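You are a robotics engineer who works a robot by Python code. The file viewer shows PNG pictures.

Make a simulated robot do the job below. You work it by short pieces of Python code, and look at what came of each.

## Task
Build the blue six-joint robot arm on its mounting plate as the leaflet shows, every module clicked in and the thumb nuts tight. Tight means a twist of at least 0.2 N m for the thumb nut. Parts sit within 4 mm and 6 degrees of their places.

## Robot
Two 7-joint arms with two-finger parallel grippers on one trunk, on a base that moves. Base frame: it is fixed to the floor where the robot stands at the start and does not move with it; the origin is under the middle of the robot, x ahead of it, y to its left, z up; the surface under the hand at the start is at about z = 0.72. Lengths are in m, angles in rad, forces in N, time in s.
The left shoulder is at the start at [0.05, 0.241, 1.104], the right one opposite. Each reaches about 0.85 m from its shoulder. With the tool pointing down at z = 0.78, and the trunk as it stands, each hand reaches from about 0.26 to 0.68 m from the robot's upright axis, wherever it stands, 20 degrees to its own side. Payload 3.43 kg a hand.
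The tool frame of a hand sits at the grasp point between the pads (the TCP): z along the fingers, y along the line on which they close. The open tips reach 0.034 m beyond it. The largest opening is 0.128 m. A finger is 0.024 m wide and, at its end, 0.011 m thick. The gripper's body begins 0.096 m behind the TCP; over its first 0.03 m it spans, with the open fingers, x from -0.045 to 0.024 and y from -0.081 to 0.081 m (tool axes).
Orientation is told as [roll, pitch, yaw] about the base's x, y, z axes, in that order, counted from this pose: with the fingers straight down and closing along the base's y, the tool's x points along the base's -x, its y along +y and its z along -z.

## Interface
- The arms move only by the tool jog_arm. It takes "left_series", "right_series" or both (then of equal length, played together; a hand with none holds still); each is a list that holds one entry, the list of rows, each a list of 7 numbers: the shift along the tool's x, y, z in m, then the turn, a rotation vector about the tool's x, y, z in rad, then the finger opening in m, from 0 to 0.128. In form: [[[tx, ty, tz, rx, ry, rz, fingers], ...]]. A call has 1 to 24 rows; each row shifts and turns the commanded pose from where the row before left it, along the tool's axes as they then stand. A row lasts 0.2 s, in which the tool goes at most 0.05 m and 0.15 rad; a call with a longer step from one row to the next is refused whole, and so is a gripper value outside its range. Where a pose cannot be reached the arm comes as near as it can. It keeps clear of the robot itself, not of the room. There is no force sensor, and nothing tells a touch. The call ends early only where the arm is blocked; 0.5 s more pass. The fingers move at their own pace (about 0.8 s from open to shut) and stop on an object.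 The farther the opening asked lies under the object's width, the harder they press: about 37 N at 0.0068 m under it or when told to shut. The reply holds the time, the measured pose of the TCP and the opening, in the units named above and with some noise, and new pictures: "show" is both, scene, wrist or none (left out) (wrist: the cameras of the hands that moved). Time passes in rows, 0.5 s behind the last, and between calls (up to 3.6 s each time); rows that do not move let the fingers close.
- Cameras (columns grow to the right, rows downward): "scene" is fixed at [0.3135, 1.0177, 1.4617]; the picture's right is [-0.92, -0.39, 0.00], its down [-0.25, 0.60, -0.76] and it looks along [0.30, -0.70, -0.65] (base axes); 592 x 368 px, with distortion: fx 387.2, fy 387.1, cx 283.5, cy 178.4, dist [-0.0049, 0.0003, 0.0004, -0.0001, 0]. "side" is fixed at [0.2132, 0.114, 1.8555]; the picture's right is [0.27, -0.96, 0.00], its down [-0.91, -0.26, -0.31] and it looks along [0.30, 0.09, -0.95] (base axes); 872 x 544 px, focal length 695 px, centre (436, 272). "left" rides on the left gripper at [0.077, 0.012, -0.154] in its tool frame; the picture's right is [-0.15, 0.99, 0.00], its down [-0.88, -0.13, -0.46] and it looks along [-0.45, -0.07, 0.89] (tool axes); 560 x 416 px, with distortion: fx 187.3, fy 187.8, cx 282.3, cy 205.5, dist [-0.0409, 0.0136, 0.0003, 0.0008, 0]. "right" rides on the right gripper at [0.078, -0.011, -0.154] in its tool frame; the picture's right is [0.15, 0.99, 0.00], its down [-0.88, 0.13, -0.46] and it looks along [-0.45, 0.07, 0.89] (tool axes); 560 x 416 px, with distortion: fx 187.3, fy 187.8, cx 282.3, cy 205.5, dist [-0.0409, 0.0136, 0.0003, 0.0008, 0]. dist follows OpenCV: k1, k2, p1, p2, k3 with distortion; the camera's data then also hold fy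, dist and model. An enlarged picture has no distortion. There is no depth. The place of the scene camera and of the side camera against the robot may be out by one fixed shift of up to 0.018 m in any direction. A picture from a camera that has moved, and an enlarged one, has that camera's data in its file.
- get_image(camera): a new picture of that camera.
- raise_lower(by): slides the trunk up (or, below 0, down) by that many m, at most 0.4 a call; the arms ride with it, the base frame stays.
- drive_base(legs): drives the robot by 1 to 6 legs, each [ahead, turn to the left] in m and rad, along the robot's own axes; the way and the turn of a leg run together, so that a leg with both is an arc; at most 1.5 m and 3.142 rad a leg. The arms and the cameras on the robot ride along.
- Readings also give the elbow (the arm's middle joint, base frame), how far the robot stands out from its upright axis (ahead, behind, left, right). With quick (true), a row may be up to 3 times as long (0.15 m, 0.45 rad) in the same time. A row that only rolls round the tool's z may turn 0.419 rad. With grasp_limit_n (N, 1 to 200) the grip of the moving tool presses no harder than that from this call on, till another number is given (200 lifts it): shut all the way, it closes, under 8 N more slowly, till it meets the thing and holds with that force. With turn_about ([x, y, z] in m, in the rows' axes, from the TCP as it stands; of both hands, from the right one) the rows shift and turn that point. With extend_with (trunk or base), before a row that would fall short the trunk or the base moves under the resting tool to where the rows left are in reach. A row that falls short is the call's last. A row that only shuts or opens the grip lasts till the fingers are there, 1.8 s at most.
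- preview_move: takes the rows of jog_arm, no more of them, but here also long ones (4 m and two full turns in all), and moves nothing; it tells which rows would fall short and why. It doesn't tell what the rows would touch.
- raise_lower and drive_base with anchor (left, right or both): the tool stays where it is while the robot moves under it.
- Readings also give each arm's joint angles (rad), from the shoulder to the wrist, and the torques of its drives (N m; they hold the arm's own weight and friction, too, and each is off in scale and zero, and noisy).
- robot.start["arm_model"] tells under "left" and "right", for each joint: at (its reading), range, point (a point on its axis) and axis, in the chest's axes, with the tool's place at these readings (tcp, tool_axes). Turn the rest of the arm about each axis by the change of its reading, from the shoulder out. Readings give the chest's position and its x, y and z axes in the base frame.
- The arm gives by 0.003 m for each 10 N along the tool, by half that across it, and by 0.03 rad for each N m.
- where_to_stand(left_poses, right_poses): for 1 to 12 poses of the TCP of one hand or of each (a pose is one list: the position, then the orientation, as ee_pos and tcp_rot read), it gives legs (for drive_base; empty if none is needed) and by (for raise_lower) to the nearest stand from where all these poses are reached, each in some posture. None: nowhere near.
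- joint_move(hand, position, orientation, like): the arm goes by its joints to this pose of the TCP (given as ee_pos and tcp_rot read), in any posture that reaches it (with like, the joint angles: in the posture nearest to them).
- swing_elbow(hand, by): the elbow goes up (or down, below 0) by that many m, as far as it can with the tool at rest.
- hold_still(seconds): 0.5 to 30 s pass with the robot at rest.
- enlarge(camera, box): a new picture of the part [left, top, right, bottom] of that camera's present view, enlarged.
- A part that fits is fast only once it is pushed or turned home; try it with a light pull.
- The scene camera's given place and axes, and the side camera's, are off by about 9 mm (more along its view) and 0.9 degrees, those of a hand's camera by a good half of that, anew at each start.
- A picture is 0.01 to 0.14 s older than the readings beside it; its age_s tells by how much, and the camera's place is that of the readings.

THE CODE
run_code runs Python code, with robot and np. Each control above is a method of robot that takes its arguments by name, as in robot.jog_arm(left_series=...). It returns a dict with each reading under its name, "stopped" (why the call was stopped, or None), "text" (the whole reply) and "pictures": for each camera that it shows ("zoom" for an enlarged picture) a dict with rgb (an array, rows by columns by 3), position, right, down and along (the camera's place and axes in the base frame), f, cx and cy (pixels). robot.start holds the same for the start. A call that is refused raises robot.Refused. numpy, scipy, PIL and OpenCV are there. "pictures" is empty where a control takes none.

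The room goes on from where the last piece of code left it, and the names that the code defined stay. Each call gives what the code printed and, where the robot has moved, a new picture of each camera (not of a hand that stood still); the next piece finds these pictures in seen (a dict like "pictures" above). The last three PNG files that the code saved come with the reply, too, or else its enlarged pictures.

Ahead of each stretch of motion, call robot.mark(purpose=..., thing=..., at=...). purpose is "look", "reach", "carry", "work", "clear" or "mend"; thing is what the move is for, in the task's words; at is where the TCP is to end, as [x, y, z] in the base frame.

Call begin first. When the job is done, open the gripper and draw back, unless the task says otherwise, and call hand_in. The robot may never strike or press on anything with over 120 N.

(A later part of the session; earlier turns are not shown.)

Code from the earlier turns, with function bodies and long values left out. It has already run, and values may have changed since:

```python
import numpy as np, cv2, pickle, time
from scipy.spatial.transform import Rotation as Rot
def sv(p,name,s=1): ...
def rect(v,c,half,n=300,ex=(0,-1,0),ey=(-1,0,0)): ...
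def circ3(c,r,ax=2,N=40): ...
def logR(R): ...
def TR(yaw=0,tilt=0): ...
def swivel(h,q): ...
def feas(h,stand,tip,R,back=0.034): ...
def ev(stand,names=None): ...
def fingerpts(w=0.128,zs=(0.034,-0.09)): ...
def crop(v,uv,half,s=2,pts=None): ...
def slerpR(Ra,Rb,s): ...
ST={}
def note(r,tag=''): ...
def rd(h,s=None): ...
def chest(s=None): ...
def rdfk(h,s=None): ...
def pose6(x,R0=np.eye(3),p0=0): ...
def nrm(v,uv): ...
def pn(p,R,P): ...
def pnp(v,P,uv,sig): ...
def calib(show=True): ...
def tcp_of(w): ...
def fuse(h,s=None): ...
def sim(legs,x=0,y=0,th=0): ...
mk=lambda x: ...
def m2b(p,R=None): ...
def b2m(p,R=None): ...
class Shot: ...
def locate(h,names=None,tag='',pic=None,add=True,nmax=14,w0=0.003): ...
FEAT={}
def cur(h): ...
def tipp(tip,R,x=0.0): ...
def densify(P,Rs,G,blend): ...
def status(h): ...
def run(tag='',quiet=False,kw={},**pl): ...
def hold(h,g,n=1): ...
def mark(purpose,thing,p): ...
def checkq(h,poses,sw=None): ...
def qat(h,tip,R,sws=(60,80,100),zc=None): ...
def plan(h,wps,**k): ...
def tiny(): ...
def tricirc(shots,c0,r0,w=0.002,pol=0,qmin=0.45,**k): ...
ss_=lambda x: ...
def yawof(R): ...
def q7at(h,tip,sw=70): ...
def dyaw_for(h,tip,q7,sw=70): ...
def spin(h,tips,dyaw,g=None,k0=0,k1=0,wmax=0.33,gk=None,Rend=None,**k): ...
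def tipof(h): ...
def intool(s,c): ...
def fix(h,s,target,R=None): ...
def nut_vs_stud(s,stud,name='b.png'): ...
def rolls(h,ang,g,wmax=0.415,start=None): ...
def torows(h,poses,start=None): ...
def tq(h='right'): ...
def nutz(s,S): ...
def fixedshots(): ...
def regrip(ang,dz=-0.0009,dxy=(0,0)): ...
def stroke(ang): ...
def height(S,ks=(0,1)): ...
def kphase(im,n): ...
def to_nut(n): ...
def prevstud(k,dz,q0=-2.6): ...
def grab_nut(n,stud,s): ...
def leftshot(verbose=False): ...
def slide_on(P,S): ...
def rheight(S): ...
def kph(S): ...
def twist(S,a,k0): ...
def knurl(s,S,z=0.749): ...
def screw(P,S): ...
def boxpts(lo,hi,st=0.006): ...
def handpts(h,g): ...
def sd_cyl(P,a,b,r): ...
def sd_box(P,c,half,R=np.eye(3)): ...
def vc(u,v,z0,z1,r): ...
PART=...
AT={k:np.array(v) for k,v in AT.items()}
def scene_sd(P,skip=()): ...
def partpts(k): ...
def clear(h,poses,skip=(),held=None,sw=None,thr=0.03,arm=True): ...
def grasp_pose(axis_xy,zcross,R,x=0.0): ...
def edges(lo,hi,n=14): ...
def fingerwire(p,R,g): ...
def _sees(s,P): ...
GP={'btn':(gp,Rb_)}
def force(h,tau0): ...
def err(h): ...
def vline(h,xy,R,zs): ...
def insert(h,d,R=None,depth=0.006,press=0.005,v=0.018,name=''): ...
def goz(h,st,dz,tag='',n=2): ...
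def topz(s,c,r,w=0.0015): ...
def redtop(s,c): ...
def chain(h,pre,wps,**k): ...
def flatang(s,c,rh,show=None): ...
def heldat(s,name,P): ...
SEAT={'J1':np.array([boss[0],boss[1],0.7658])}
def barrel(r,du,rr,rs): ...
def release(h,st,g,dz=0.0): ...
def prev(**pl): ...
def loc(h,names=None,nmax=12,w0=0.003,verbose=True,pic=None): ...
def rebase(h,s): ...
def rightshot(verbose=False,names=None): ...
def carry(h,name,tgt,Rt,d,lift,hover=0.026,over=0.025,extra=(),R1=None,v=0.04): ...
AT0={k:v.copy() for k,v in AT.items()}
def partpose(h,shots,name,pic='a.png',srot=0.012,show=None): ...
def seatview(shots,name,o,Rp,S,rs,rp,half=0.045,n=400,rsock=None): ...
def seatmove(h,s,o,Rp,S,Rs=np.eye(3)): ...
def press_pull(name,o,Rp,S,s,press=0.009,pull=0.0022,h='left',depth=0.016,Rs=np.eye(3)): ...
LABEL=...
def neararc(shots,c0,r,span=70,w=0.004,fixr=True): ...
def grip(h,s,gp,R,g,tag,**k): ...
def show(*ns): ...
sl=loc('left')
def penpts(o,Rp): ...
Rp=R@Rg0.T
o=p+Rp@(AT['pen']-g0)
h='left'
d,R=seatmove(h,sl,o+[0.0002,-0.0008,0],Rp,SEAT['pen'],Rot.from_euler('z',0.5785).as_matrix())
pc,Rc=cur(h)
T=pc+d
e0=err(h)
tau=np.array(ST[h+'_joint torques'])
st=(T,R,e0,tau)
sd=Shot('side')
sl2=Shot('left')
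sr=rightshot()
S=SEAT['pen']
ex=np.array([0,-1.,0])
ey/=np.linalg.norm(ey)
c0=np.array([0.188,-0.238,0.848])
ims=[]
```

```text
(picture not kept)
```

```python
print(PART['J2'],PART['J3'],PART['cJ2'],PART['UA'],PART['FA'],PART['J4'])
AT['cJ2']=np.array([0.1679,0.0428,0.720])
for yaw,tilt in [(90,-50),(60,-45),(45,-45),(30,-40),(30,-45),(45,-50),(60,-50),(20,-35)]:
    R=TR(yaw,tilt); print(yaw,tilt)
    tip=SEAT['cJ2']+[0,0,0.0035]; p=grasp_pose(tip[:2],tip[2],R,-0.007)
    clear('left',[(*m2b(p+[0,0,dz],R),0.052) for dz in (0,0.02)],sw=100)
    qat('left',tip,R,(95,))
```

```text
[((np.float64(0.033), 0, 0.034), (np.float64(-0.095), 0, 0.034), 0.028), ((0, 0, 0), (0, 0, 0.068), 0.021), ((0, 0, 0), (0, 0, 0.012), 0.026000000000000002), ((-0.062, 0, 0.028), (-0.062, 0, 0.079), 0.025), ((0, 0, -0.016), (0, 0, 0), 0.014)] [((np.float64(-0.029), 0, 0.03), (np.float64(0.083), 0, 0.03), 0.024), ((0, 0, 0), (0, 0, 0.06), 0.018), ((0, 0, 0), (0, 0, 0.012), 0.022), ((0.054, 0, 0.024), (0.054, 0, 0.07100000000000001), 0.021), ((0, 0, -0.016), (0, 0, 0), 0.012)] [((0, 0, 0), (0, 0, 0.011), 0.021)] [((0, 0, 0), (0, 0, 0.021), 0.024), ((0, 0.026, 0.095), (0, 0.026, 0.125), 0.022), ((0, 0, 0.016), (0, 0.026, 0.098), 0.021), ((0, 0, -0.016), (0, 0, 0), 0.014)] [((0, 0, 0), (0, 0, 0.056), 0.021), ((0, -0.165, -0.079), (0, -0.165, -0.019), 0.019), ((0, 0, 0.026), (0, -0.165, -0.052), 0.02), ((0, 0, -0.015), (0, 0, 0), 0.012)] [((np.float64(0.025), 0, 0.026000000000000002), (np.float64(-0.07100000000000001), 0, 0.026000000000000002), 0.02), ((0, 0, 0), (0, 0, 0.052000000000000005), 0.015), ((0, 0, 0), (0, 0, 0.012), 0.018000000000000002), ((-0.046, 0, 0.02), (-0.046, 0, 0.063), 0.017), ((0, 0, -0.016), (0, 0, 0), 0.01)]
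90 -50
  clear left: finger-J2 -1.0@0, finger-UA -0.4@1, cam-J3 7.5@0, cam-FA 7.9@1
   sw 95 [(array([ 0.88,  1.29, -1.45,  2.27, -1.76,  0.44, -0.41]), array([-0.07,  0.48,  1.15]))]
60 -45
  clear left: cam-FA -1.9@1, cam-J3 -1.2@0, finger-UA -0.5@0, finger-J2 3.1@0, body-J3 24.8@1
   sw 95 [(array([ 1.24,  1.08, -1.64,  1.94, -1.1 ,  0.86, -1.21]), array([-0.01,  0.43,  1.17]))]
45 -45
  clear left: cam-J3 3.0@0, cam-FA 3.4@1, finger-J2 5.2@0, finger-UA 6.9@0, body-J3 27.3@1
   sw 95 [(array([ 1.3 ,  0.94, -1.67,  1.76, -0.97,  1.08, -1.47]), array([0.02, 0.4 , 1.17]))]
30 -40
  clear left: cam-FA -7.6@1, cam-J3 0.4@0, finger-J2 5.3@0, finger-UA 15.1@0, body-J3 21.2@1
   sw 95 [(array([ 1.38,  0.79, -1.7 ,  1.65, -1.01,  1.25, -1.59]), array([0.04, 0.35, 1.17]))]
30 -45
  clear left: finger-J2 5.2@0, cam-J3 9.8@0, cam-FA 10.0@1, finger-UA 16.2@0
   sw 95 [(array([ 1.34,  0.79, -1.69,  1.58, -0.92,  1.28, -1.68]), array([0.04, 0.35, 1.16]))]
45 -50
  clear left: finger-J2 5.2@0, finger-UA 8.1@0, cam-J3 19.4@0, cam-FA 20.9@1
   sw 95 [(array([ 1.25,  0.94, -1.64,  1.7 , -0.88,  1.1 , -1.58]), array([0.01, 0.4 , 1.16]))]
60 -50
  clear left: finger-UA 0.4@0, finger-J2 3.8@0, cam-J3 14.9@0, cam-FA 15.4@1
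   sw 95 [(array([ 1.16,  1.09, -1.6 ,  1.9 , -0.98,  0.86, -1.36]), array([-0.02,  0.44,  1.16]))]
20 -35
  clear left: cam-FA -18.2@1, cam-J3 -4.1@0, finger-J2 5.4@0, body-J3 14.6@1, finger-UA 18.9@0, finger-J3 24.0@1
   sw 95 [(array([ 1.42,  0.71, -1.71,  1.63, -1.07,  1.34, -1.64]), array([0.05, 0.33, 1.18]))]
at 359 s; pictures: none, as the robot has not moved
```

```python
Rg=TR(85,-50); gp=grasp_pose(AT['cJ2'][:2],0.7237,Rg,-0.007); print(gp)
T,R,e0,tau=st
pre=release('left',st,0.046,0.0005)
wp=[(T-0.035*R[:,2]+[0,0,0.008],R),([0.09,-0.02,1.27],TR(97,-42)),([0.16,0.11,0.98],TR(88,-48),0.066),(gp-0.05*Rg[:,2]+[0,0,0.03],Rg,0.066),(gp-0.025*Rg[:,2]+[0,0,0.012],Rg,0.066)]
ps=chain('left',pre,wp,blend=[0.02,0.09,0.08,0.03],v=0.045); print(len(ps))
prev(left=ps); clear('left',ps[2:],skip=('pen',),sw=95)
mark('clear','pen',T-0.035*R[:,2]); run('release pen',quiet=True,left=ps[:2])
mark('reach',LABEL['cJ2'],gp); run('to cJ2',left=ps[2:])
sl=loc('left'); P=AT['cJ2']+[0,0,0.0113]
print(sl.circ(P,.0186,0.002), sl.circ(P-[0,0,.0024],.021,0.0015))
sc=Shot('scene'); sr=rightshot()
sv(np.hstack([s.look(P,0.035,400,[circ3(P,.0186),circ3(P-[0,0,.0024],.021),circ3(AT['cJ2'],.021)]) for s in (sl,sc,sr)]),'a.png'); tiny()
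```

```text
[0.1698 0.0643 0.7509]
21
  clear left: finger-tool 22.8@0, finger-cJ2 25.4@18
left t=364.2 tcp [0.1694 0.0829 0.7788] err mm [-2.1 -0.4 -0.1] mrad [-1.6  2.8 -1.1] grip 0.0662 q [ 0.73  0.92 -1.23  1.23 -0.89  0.84 -1.63] sw 91 chest 1.228
  left s_fl:0.4 nutB:0.3 nutD:0.6 nutC:0.3 s_fr:0.1 s_nl:0.6 | tcp [0.1697 0.0842 0.7781] vis-read [ 0.3  1.3 -0.8] [1.5 0.9 0.7]
(array([0.1682, 0.0441, 0.7313]), np.float64(0.02062861145286103), np.float64(0.6083333333333333), 4.688839939034183e-05) (array([0.1683, 0.0426, 0.7289]), np.float64(0.02064054969615521), np.float64(0.8666666666666667), 9.919785516834809e-05)
at 364 s; pictures: scene, left, side, a.png, z.png
```

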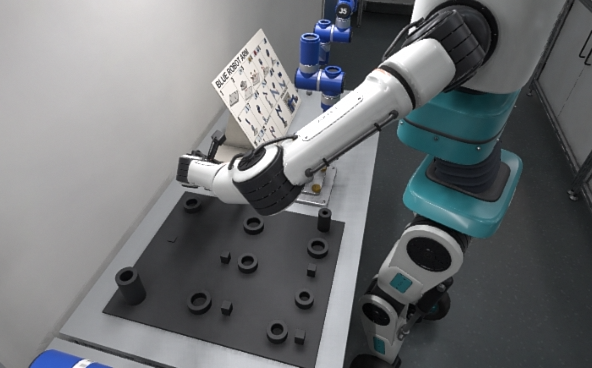

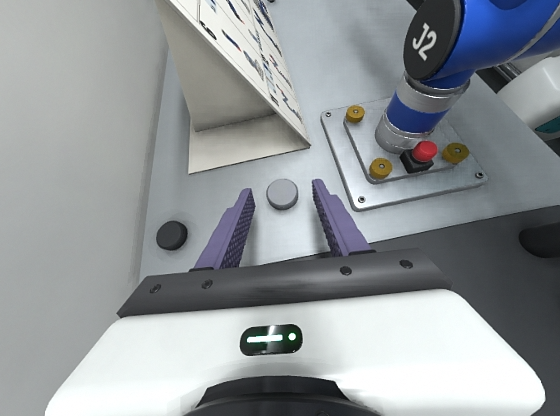

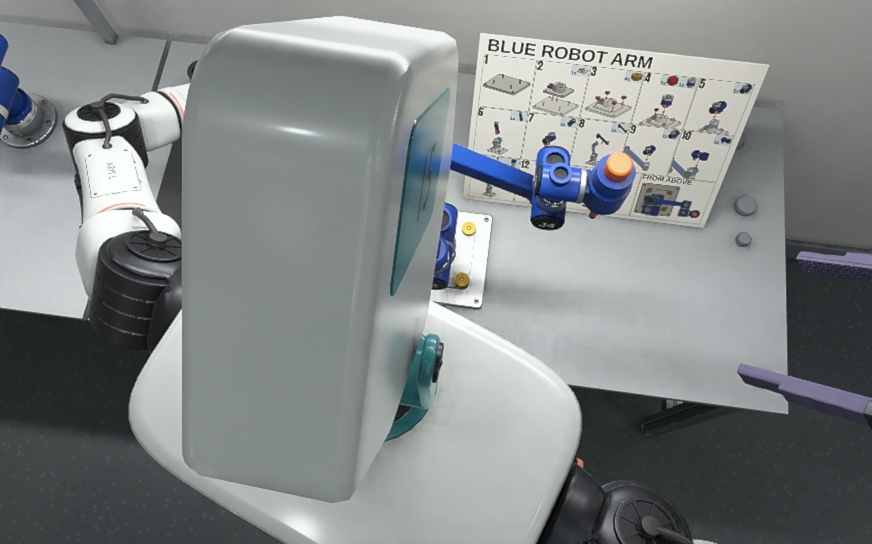

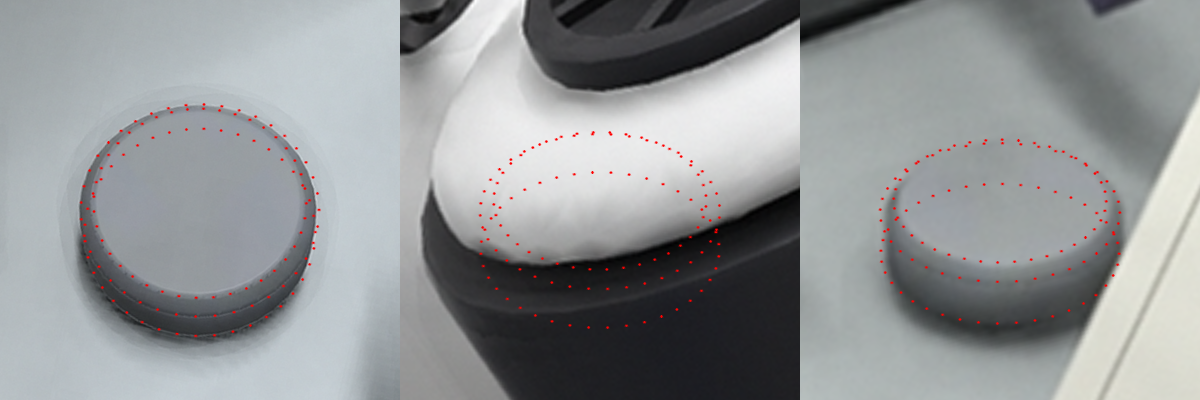

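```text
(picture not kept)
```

```python
Pf=np.array([0.3203,0.0682,0.7313])
print('cFA',sl.circ(Pf,.0166,0.002), sl.circ(Pf-[0,0,.0024],.0187,0.0015))
imF=sl.look(Pf,0.03,400,[circ3(Pf,.0166),circ3(Pf-[0,0,.0024],.0187),circ3(Pf-[0,0,.0113],.0187)])
AT['cJ2']=np.array([0.1683,0.0426,0.720]); AT0['cJ2']=AT['cJ2'].copy()
gp=grasp_pose(AT['cJ2'][:2],0.7235,Rg,-0.007)
rebase('left',sl)
tgt,Rt=grip('left',sl,gp,Rg,0.030,'cJ2'); print(tgt,GP['cJ2'][0],ST['left_grip_width'])
sl2=loc('left'); sr=rightshot(); P=AT['cJ2']+[0,0,0.0113]
print(sl2.circ(P,.0184,0.0012))
sv(np.hstack([s.look(P,0.04,400,[circ3(P,.0184),circ3(P-[0,0,.0024],.0207),circ3(AT['cJ2'],.0207)]) for s in (sl2,sr)]+[imF]),'a.png'); tiny()
```

```text
cFA (array([0.3182, 0.0694, 0.7313]), np.float64(0.018681367766031003), np.float64(0.5833333333333334), 9.375183059297799e-05) (array([0.3199, 0.0684, 0.7289]), np.float64(0.018891171093261293), np.float64(0.5833333333333334), 9.460635355940352e-05)
left t=365.9 tcp [0.1707 0.0643 0.7506] err mm [ 0.6  0.2 -0.1] mrad [ 3.2 -4.5 -0.7] grip 0.0403 q [ 0.72  0.82 -1.23  1.13 -0.9   0.82 -1.67] sw 89 chest 1.228
[0.1702 0.0641 0.7507] [0.1708 0.0651 0.7501] 0.0403
  left s_fl:0.5 nutB:0.4 nutD:0.4 nutC:0.4 s_fr:0.3 s_nl:0.4 | tcp [0.1708 0.0648 0.7502] vis-read [ 0.   0.5 -0.4] [ 0.2  0.3 -0.2]
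(array([0.1688, 0.042 , 0.7313]), np.float64(0.018647677099954234), np.float64(0.6166666666666667), 0.0001132330599612883)
at 366 s; pictures: scene, left, side, a.png, z.png
```

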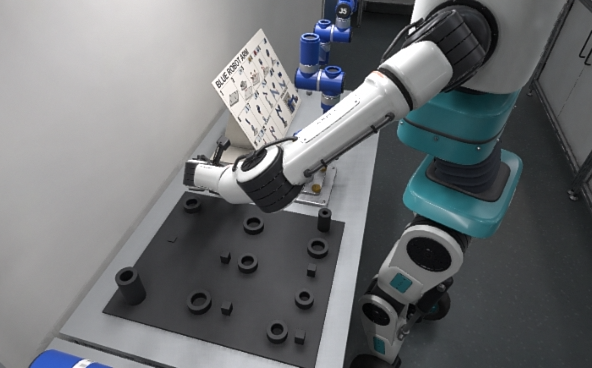

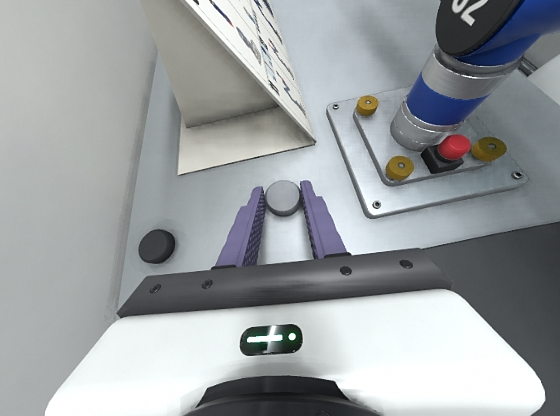

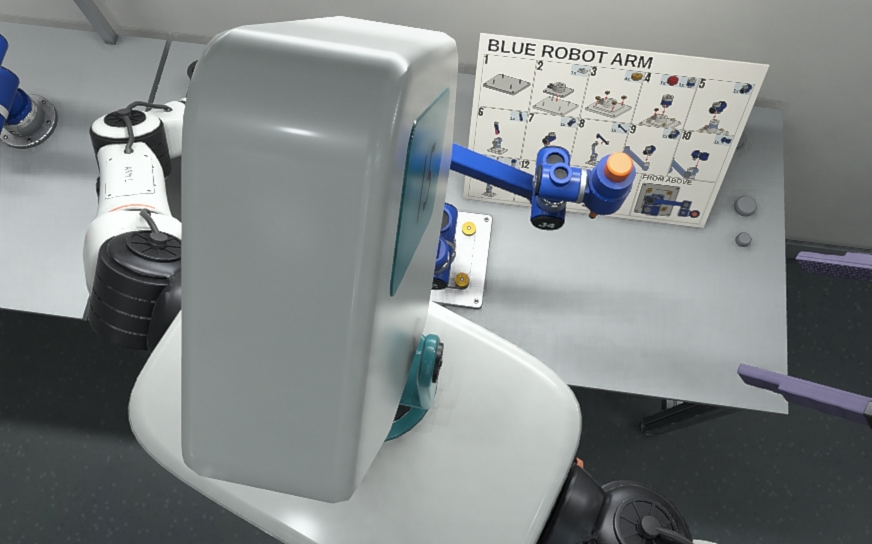

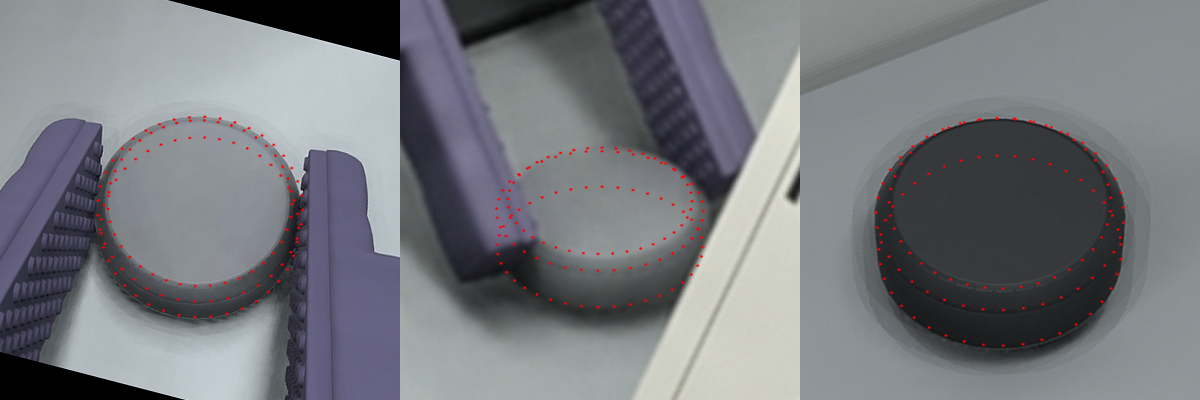

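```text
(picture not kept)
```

```python
def capoff(name,s,c):   # cap's underside centre in the tool frame
    p,R=s.tcp(); return R.T@(np.asarray(c)-p),R.T
OFF={}
OFF['cJ2']=capoff('cJ2',sl2,[0.1688,0.0423,0.720])
GP['cJ2']=(AT['cJ2']-sl2.tcp()[1]@OFF['cJ2'][0],sl2.tcp()[1])
R1=TR(33,-50); S=SEAT['cJ2']; hov=S+[0,0,0.012]-R1@OFF['cJ2'][0]; print(hov)
wp=[(tgt+[0,0,0.02],Rt),(tgt+[-0.005,0.005,0.07],TR(80,-50)),(hov+[0.075,0.04,0.018],TR(42,-50)),(hov+[0.004,0.002,0.008],R1),(hov,R1)]
ps=plan('left',wp,blend=[0.005,0.04,0.05,0.007],v=0.035); print(len(ps))
prev(left=ps); clear('left',ps[1:],held=('cJ2',GP['cJ2']),sw=92)
```

```text
[0.0202 0.0121 0.9264]
11
  clear left: finger-J2 11.4@9, held-J2 12.2@9, held-UA 17.2@9, finger-UA 17.5@9, cam-FA 27.3@9, cam-J3 27.7@9
at 366 s; pictures: scene, side
```

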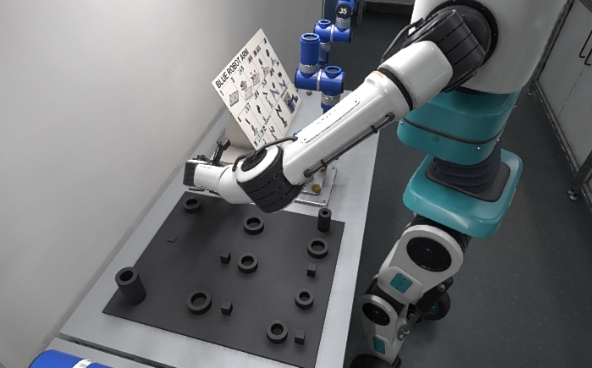

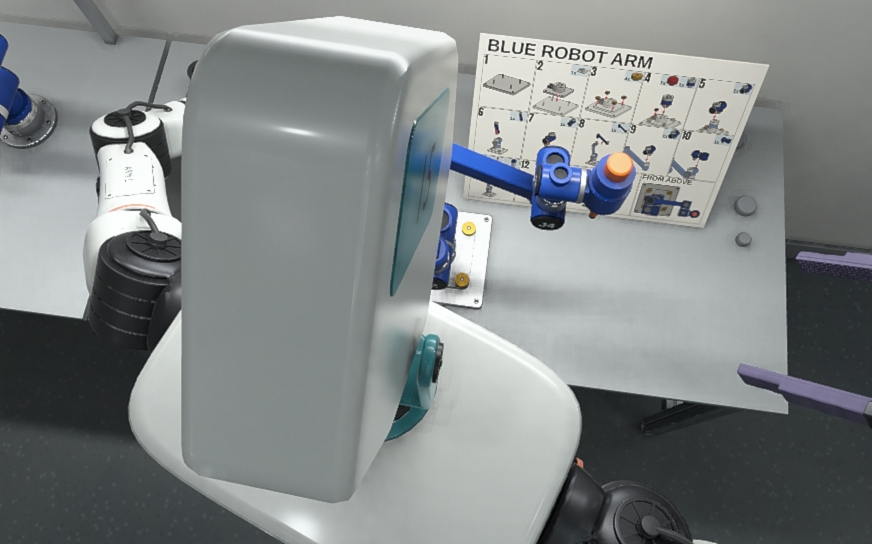

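```python
mark('carry',LABEL['cJ2'],hov); run('carry cJ2',left=ps)
FEAT.pop('J2s',None)
sl=loc('left'); sr=rightshot(True)
def cappose(s,name):
    p,R=s.tcp(); return p+R@OFF[name][0],R@OFF[name][1]
def cappts(o,Rp,r,S=None,rs=None):
    return [o+circ3((0,0,z),rr)@Rp.T for z,rr in [(0,r),(.0089,r),(.0113,r-.0022)]]+([circ3(S,rs)] if S is not None else [])
o,Rp=cappose(sl,'cJ2'); print(o,logR(Rp),o-S)
sv(np.hstack([s.look(S+[0,0,.008],0.035,450,cappts(o,Rp,.0207,S,.0209)) for s in (sl,sr,Shot('scene'))]),'a.png'); tiny()
```

```text
left t=368.6 tcp [0.02   0.0119 0.9254] err mm [-0.1 -0.2 -0.9] mrad [4.4 2.  4.1] grip 0.0403 q [ 1.07  0.8  -1.31  1.57 -1.03  1.42 -1.59] sw 81 chest 1.229
  left s_nl:0.2 | tcp [0.0207 0.0129 0.9253] vis-read [ 0.7  1.  -0.1] [ 0.4 -0.3 -0.3]
  right s_nr:0.2 nutA:0.2 nutD:0.1 s_fr:0.1 nutC:0.3 s_fl:0.2 | tcp [-0.1819 -0.3908  1.1817] vis-read [ 0.3 -0.5 -0.3] [-0.9  0.1 -0.4]
[0.0016 0.0007 0.8951] [ 0.0023  0.0091 -0.9028] [0.0006 0.0009 0.0109]
at 369 s; pictures: scene, left, side, a.png, z.png
```

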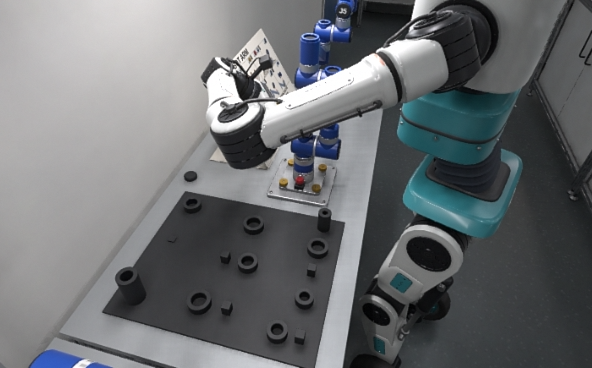

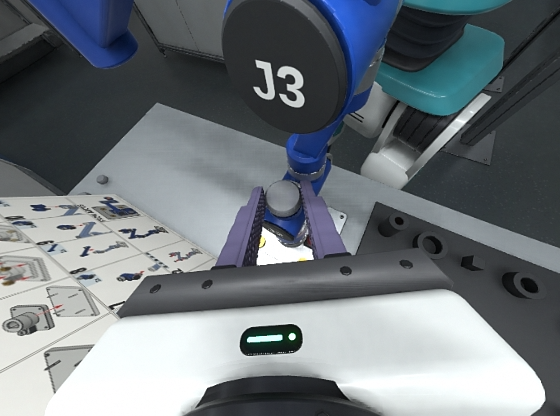

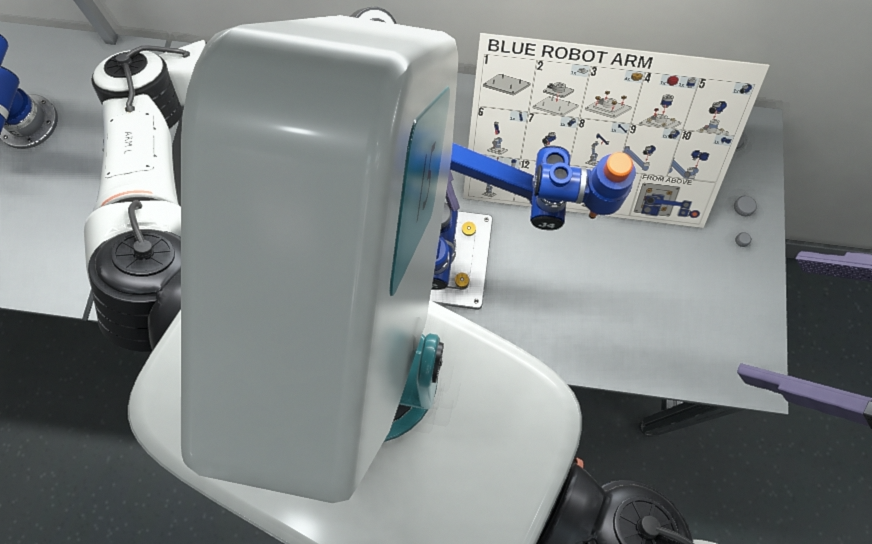

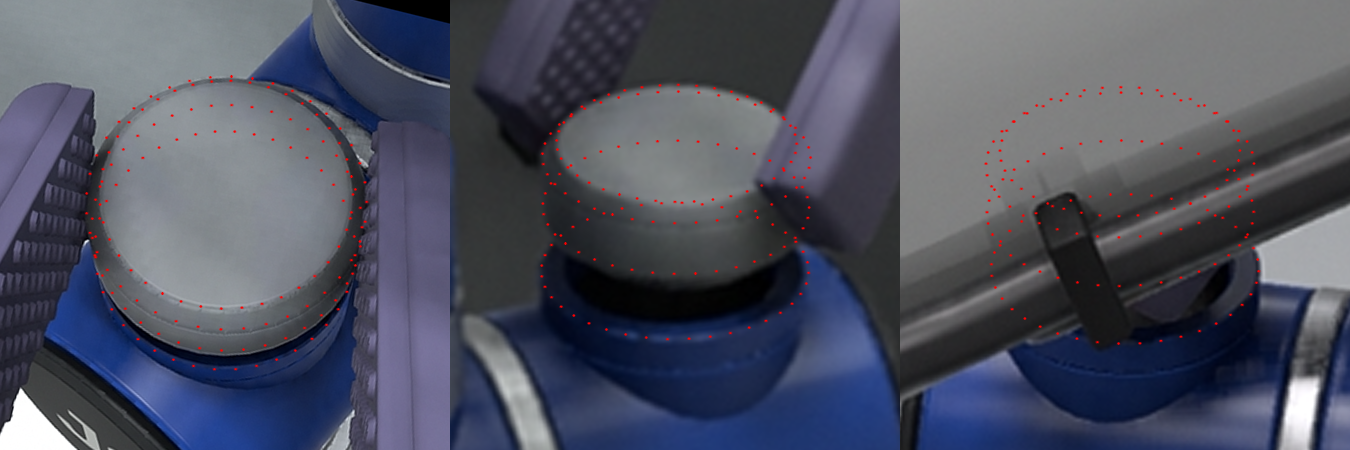

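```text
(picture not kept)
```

```python
def Rz_of(Rp): return Rot.from_euler('z',np.arctan2(Rp[1,0]-Rp[0,1],Rp[0,0]+Rp[1,1])).as_matrix()
st=press_pull('cJ2',o,Rp,S,sl,press=0.006,pull=0,depth=0.005,Rs=Rz_of(Rp))
sl2=loc('left'); sr=rightshot()
sv(np.hstack([s.look(S+[0,0,.005],0.033,450,cappts(S,np.eye(3),.0207)) for s in (sl2,sr)]+[sr.look(S+[0,0,.005],0.033,450)]),'a.png'); tiny()
```

```text
left t=369.7 tcp [0.0196 0.0111 0.9164] err mm [ 0.2 -0.4  6.9] mrad [-2.4 11.1  1.5] grip 0.0403 q [ 1.05  0.79 -1.31  1.55 -1.04  1.42 -1.62] sw 81 chest 1.228
   err change mm [ 0.4 -0.1  7.9] force [  1.8  -5.7 -15.6]
   seated: hand 1.9 mm from the seat
  left s_nl:0.1 | tcp [0.0202 0.012  0.9163] vis-read [ 0.6  1.  -0.1] [ 0.3 -0.3 -0.3]
at 370 s; pictures: scene, left, side, a.png, z.png
```

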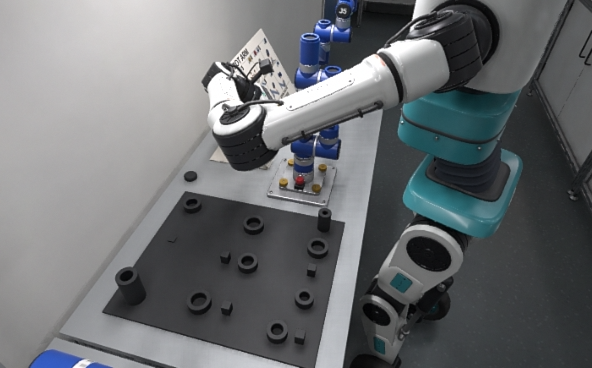

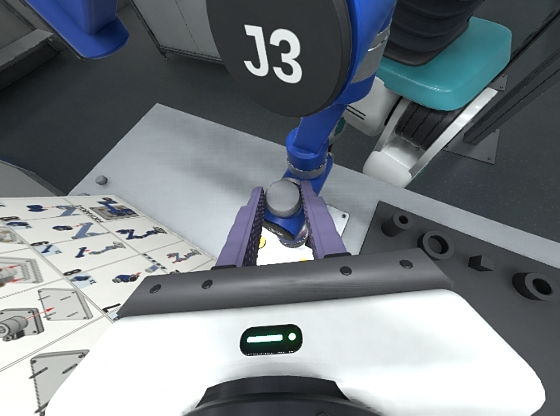

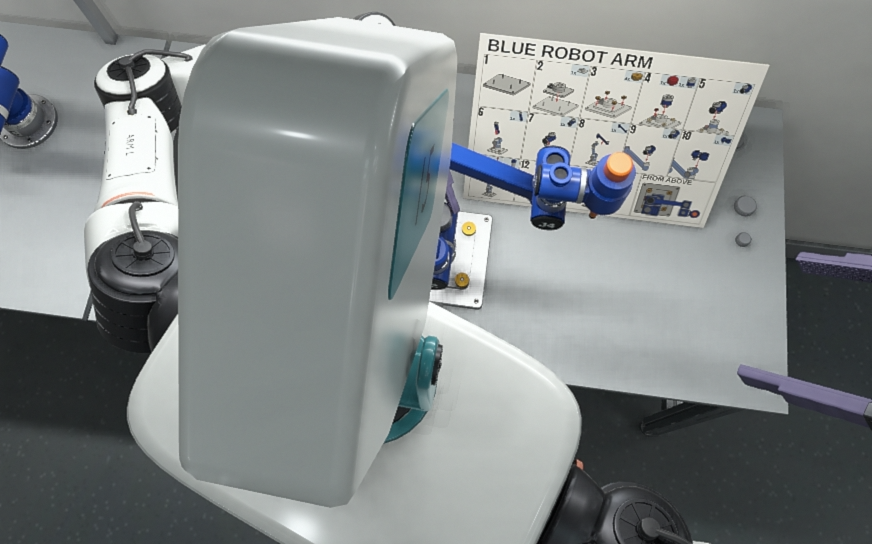

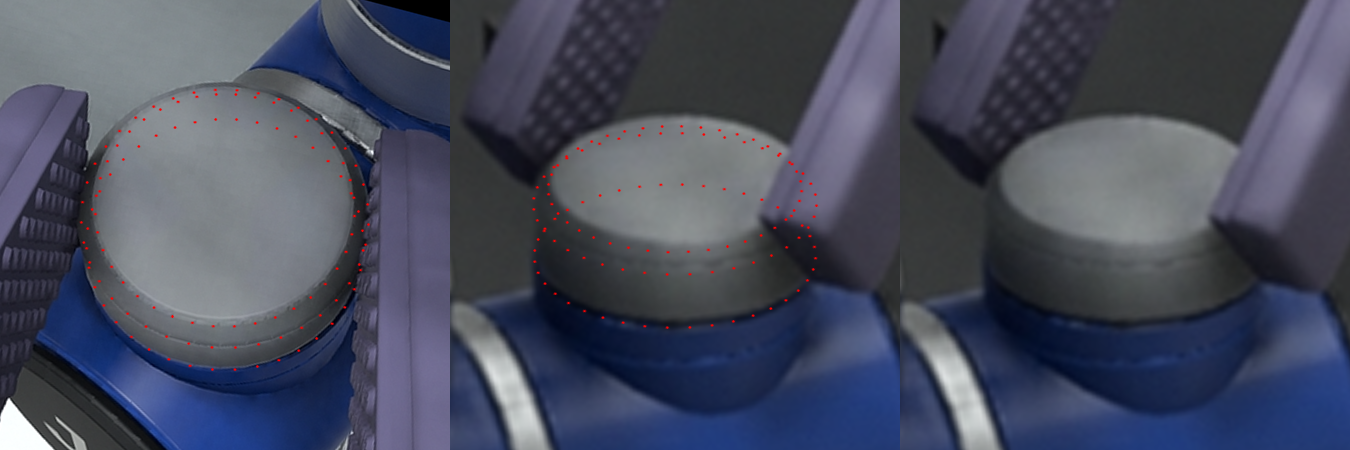

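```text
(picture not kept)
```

```python
def avgview(cam,s,c,half,n=6):
    out=[]
    for i in range(n):
        s.T=[]; out.append(s.prof(c,half,600,step=0.002).astype(float))
    return np.mean(out,0).astype(np.uint8)
dv=sr.position-S; dv[2]=0; dv/=np.linalg.norm(dv)
dl=sl2.position-S; dl[2]=0; dl/=np.linalg.norm(dl)
A=avgview('right',sr,S+dv*0.0208+[0,0,0.002],0.015); B=avgview('left',sl2,S+dl*0.0208+[0,0,0.002],0.015,2)
sv(np.hstack([A,B]),'a.png')
print([ (k,sr.sees(AT[k]),np.round(sr.raw(AT[k])[0])) for k in ('cJ3','cJ4','cJ5')],[ (k,sl2.sees(AT[k]),np.round(sl2.raw(AT[k])[0])) for k in ('cJ3','cJ4','cJ5')])
sc=Shot('scene'); Pf=np.array([0.3201,0.0683,0.722]); d_=sc.position-Pf; d_[2]=0; d_/=np.linalg.norm(d_)
ims=[avgview('scene',sc,Pf+d_*0.0187,0.02)]
for k,r in (('cJ5',.0117),('cJ3',.0177)):
    P=AT[k].copy(); d_=sl2.position-P; d_[2]=0; d_/=np.linalg.norm(d_); ims.append(avgview('left',sl2,P+d_*r,0.025))
sv(np.hstack(ims),'b.png'); tiny()
```

```text
[('cJ3', False, array([100., -66.])), ('cJ4', False, array([ 75., -20.])), ('cJ5', False, array([126., -83.]))] [('cJ3', True, array([ 84., 201.])), ('cJ4', True, array([ 47., 247.])), ('cJ5', True, array([104., 181.]))]
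at 370 s; pictures: a.png, b.png, z.png
```

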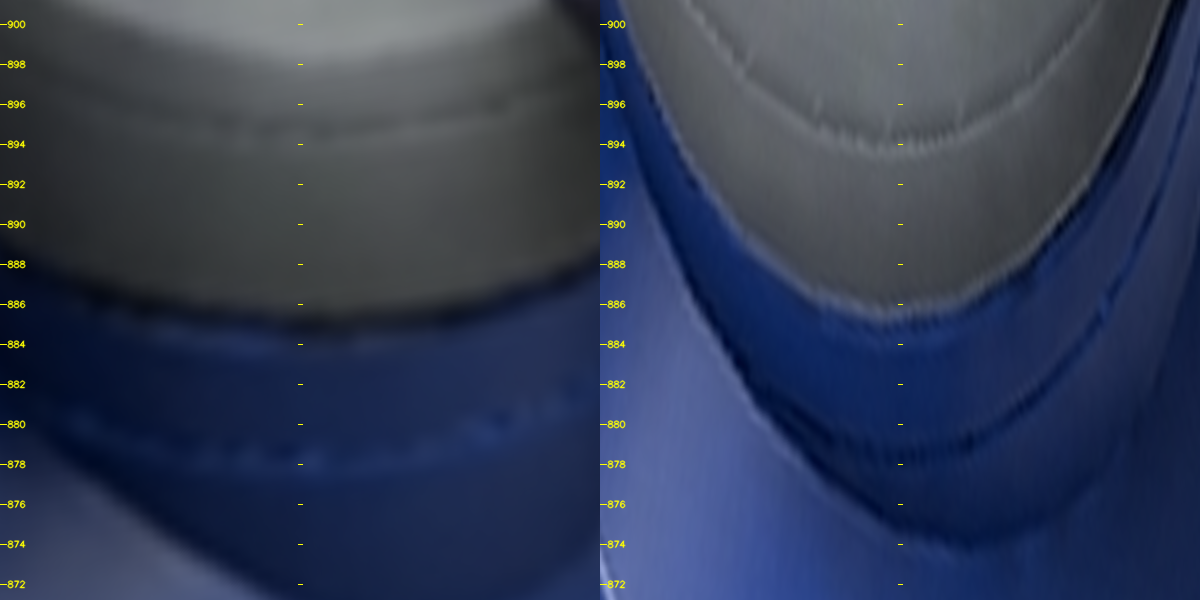

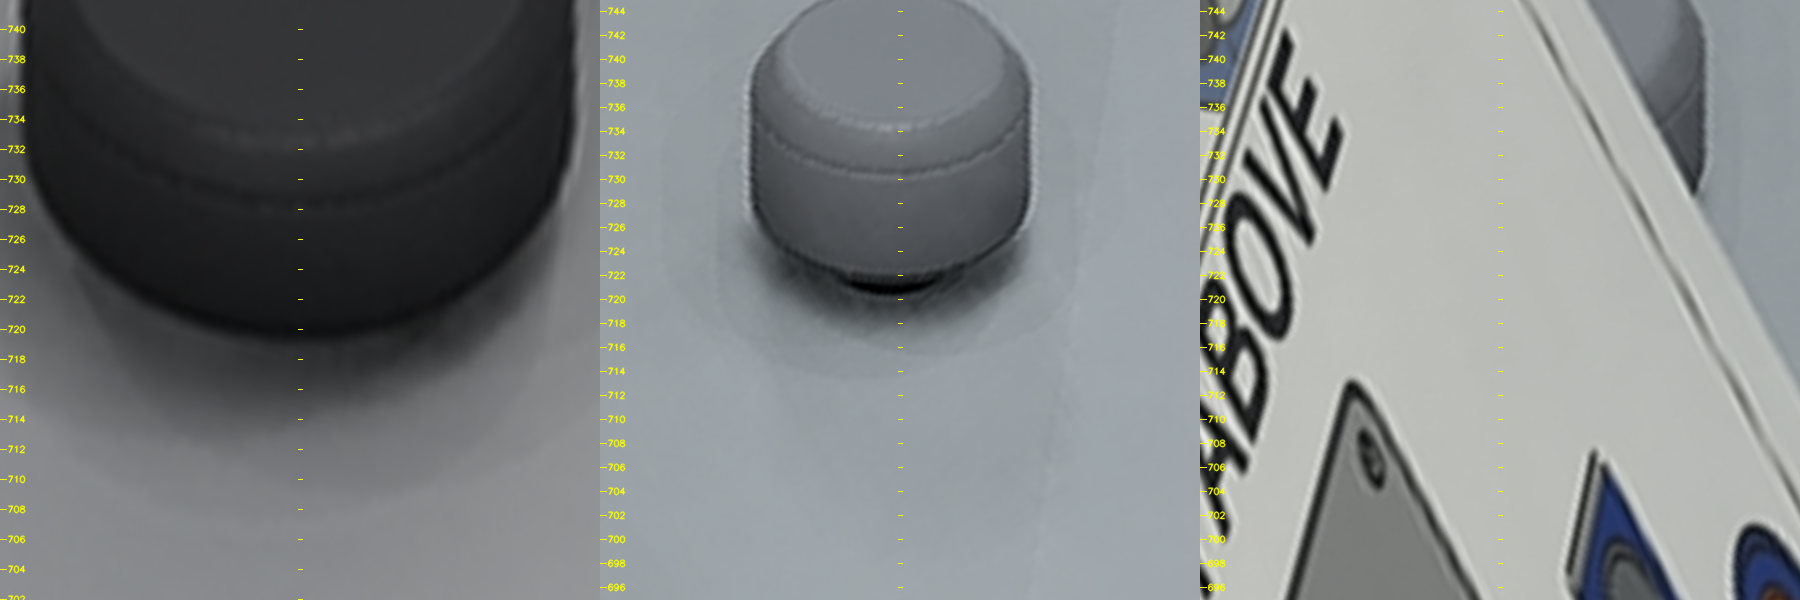

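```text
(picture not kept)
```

```python
mark('work',LABEL['cJ2'],st[0])
goz('left',st,-0.0095,'press',2); status('left')
sl2=loc('left'); sr=rightshot()
A=avgview('right',sr,S+dv*0.0208+[0,0,0.002],0.015); B=avgview('left',sl2,S+dl*0.0208+[0,0,0.002],0.015,2)
sv(np.hstack([A,B,sr.look(S+[0,0,.005],0.033,600)]),'a.png'); tiny()
```

```text
press dz -9.5: tcp at 1.3 mm from seat, err change mm [ 0.3  0.2 10.8] force [  4.5  -7.6 -21.5] grip 0.0403
left t=370.2 tcp [0.0195 0.0114 0.9159] err mm [ 0.1 -0.   9.9] mrad [-3.1 16.1 -3. ] grip 0.0403 q [ 1.04  0.79 -1.31  1.54 -1.03  1.42 -1.63] sw 81 chest 1.228
  left  | tcp [0.0182 0.011  0.9157] vis-read [-1.3 -0.4 -0.2] [-0.9  1.1 -0.4]
at 370 s; pictures: scene, side, a.png, z.png
```

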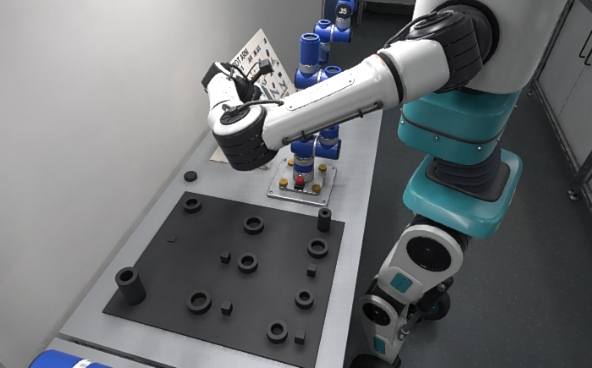

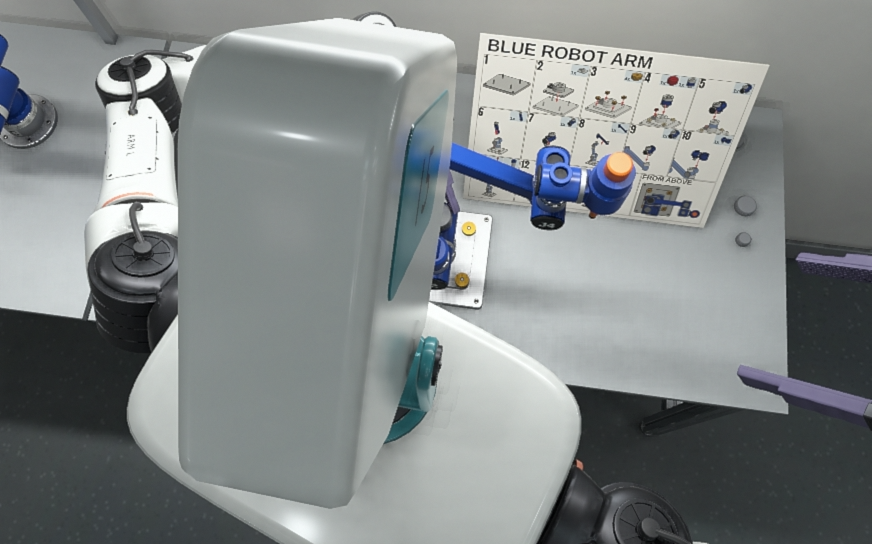

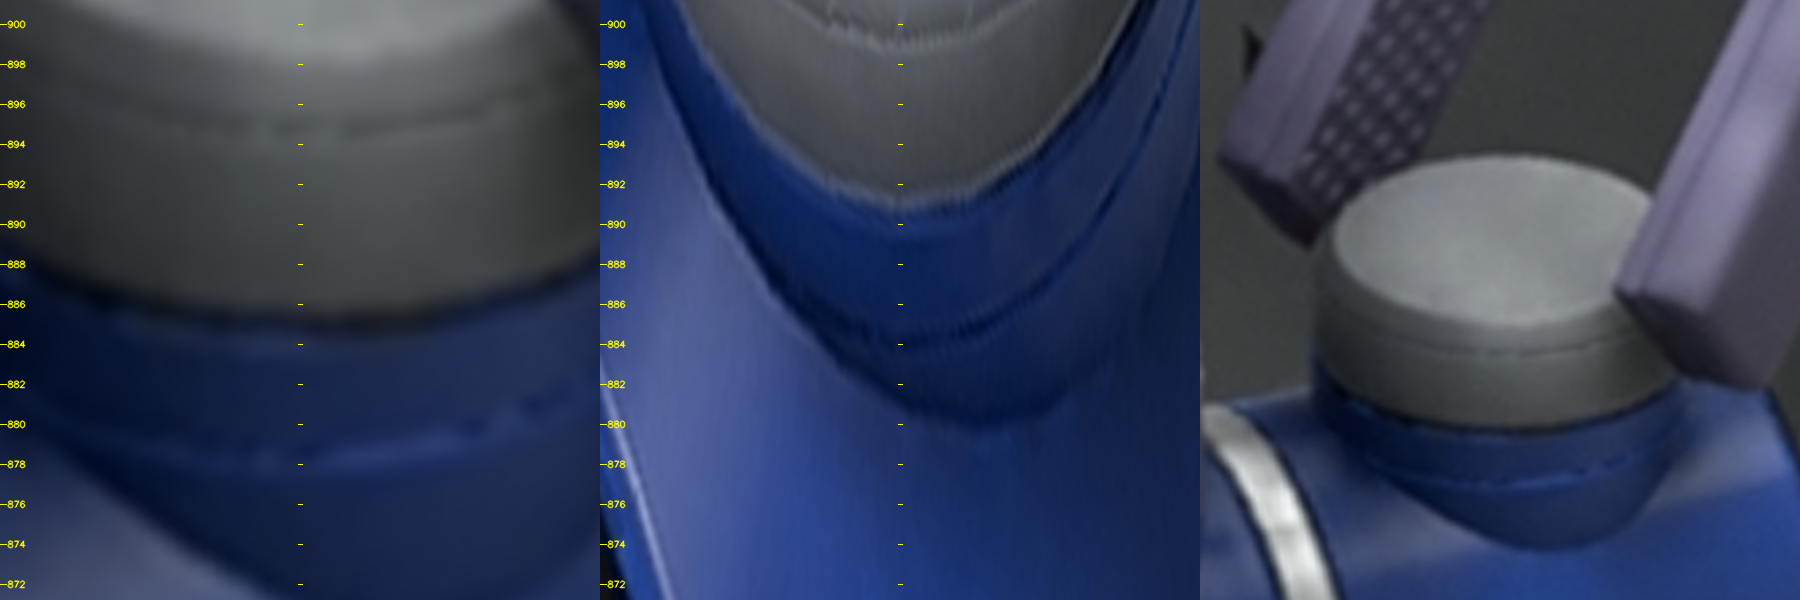

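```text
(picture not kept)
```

```python
p,R=b2m(*fuse('left')); p=p+[0.0006,0.001,0]
tips=[p+np.array([[x,sy*y,0.034] for x in np.linspace(-.012,.012,9) for y in (0.02015,0.031)])@R.T for sy in (1,-1)]
print([np.round(t[0],4) for t in tips])
im0=sr.look(S+[0,0,.005],0.04,600,tips+[circ3(S,.0209)])
mark('work',LABEL['cJ2'],st[0]+[0,0,0.0038])
goz('left',st,0.0040,'pull',3); status('left')
sl2=Shot('left'); sr=rightshot()
A=avgview('right',sr,S+dv*0.0208+[0,0,0.002],0.015); B=avgview('left',sl2,S+dl*0.0208+[0,0,0.002],0.015,2)
sv(np.hstack([im0,A,B]),'a.png'); tiny()
```

```text
[array([-0.0065,  0.0191,  0.885 ]), array([ 0.0154, -0.0147,  0.8851])]
   pull dz 4.0: tcp at 4.5 mm from seat, err change mm [0.5 0.6 0.5] force [ 2.  -1.2  0.3] grip 0.0403
left t=371.3 tcp [0.0197 0.0118 0.919 ] err mm [ 0.3  0.4 -0.5] mrad [ 2.5 -2.6  1.2] grip 0.0403 q [ 1.05  0.8  -1.31  1.57 -1.05  1.41 -1.6 ] sw 81 chest 1.228
at 371 s; pictures: scene, side, a.png, z.png
```

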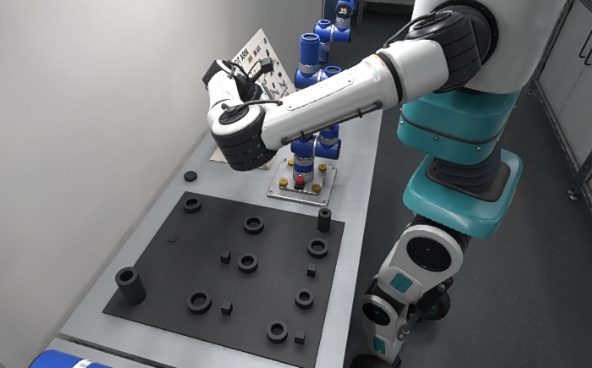

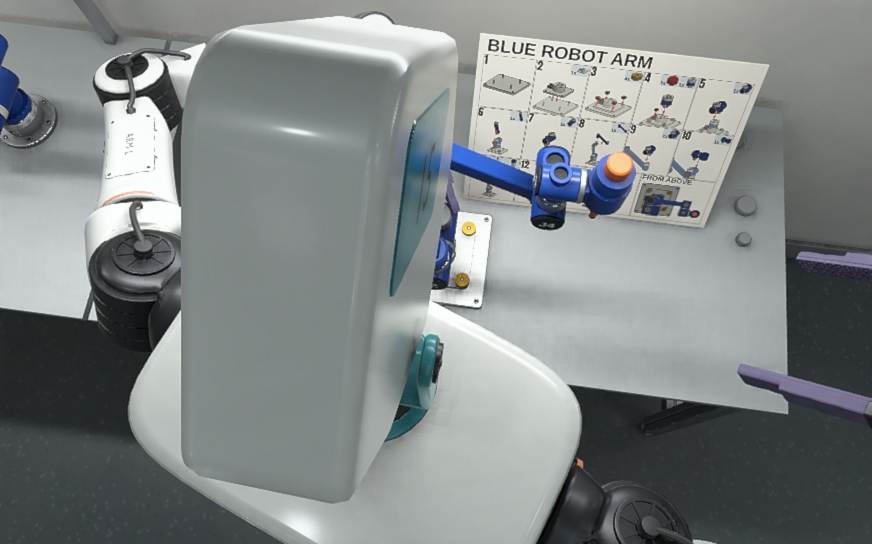

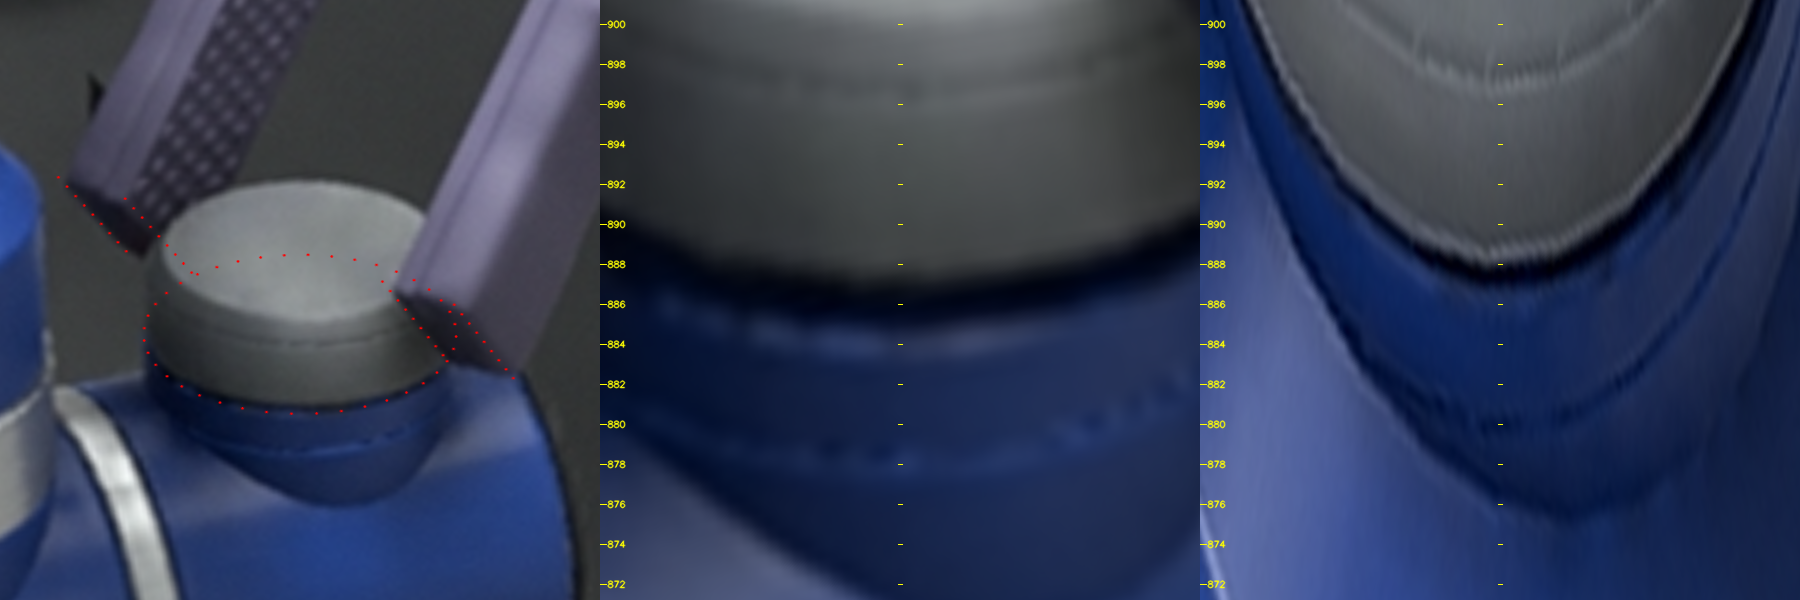

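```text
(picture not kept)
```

```python
h='left'; T,R,e0,tau=st
fw=R[:,2].copy(); fw[2]=0; fw/=np.linalg.norm(fw)
T2=T+[0,0,0.0012+0.0022]+0.0015*fw     # hand pose with the cap flush after the new grip
mark('mend',LABEL['cJ2'],T2)
ps=vline(h,T,R,T[2]+np.array([0.0075,0.0095,0.0065,0.0035,0.0018]))
ps+=[(*ps[-1][:2],0.048),(*m2b(T2,R),0.048),(*m2b(T2,R),0.048)]
run('regrip cJ2',left=ps)
sr=rightshot(); A=avgview('right',sr,S+dv*0.0208+[0,0,0.002],0.015); im0=sr.look(S+[0,0,.005],0.04,600)
sl2=Shot('left'); B=sl2.look(S+[0,0,.005],0.04,600)
sv(np.hstack([im0,A,B]),'a.png'); tiny()
```

```text
left t=373.6 tcp [0.0183 0.0103 0.918 ] err mm [ 0.2 -0.4 -0.9] mrad [ 0.2 -2.3 -0.4] grip 0.0479 q [ 1.05  0.8  -1.31  1.57 -1.05  1.41 -1.6 ] sw 80 chest 1.228
at 374 s; pictures: scene, left, side, a.png, z.png
```

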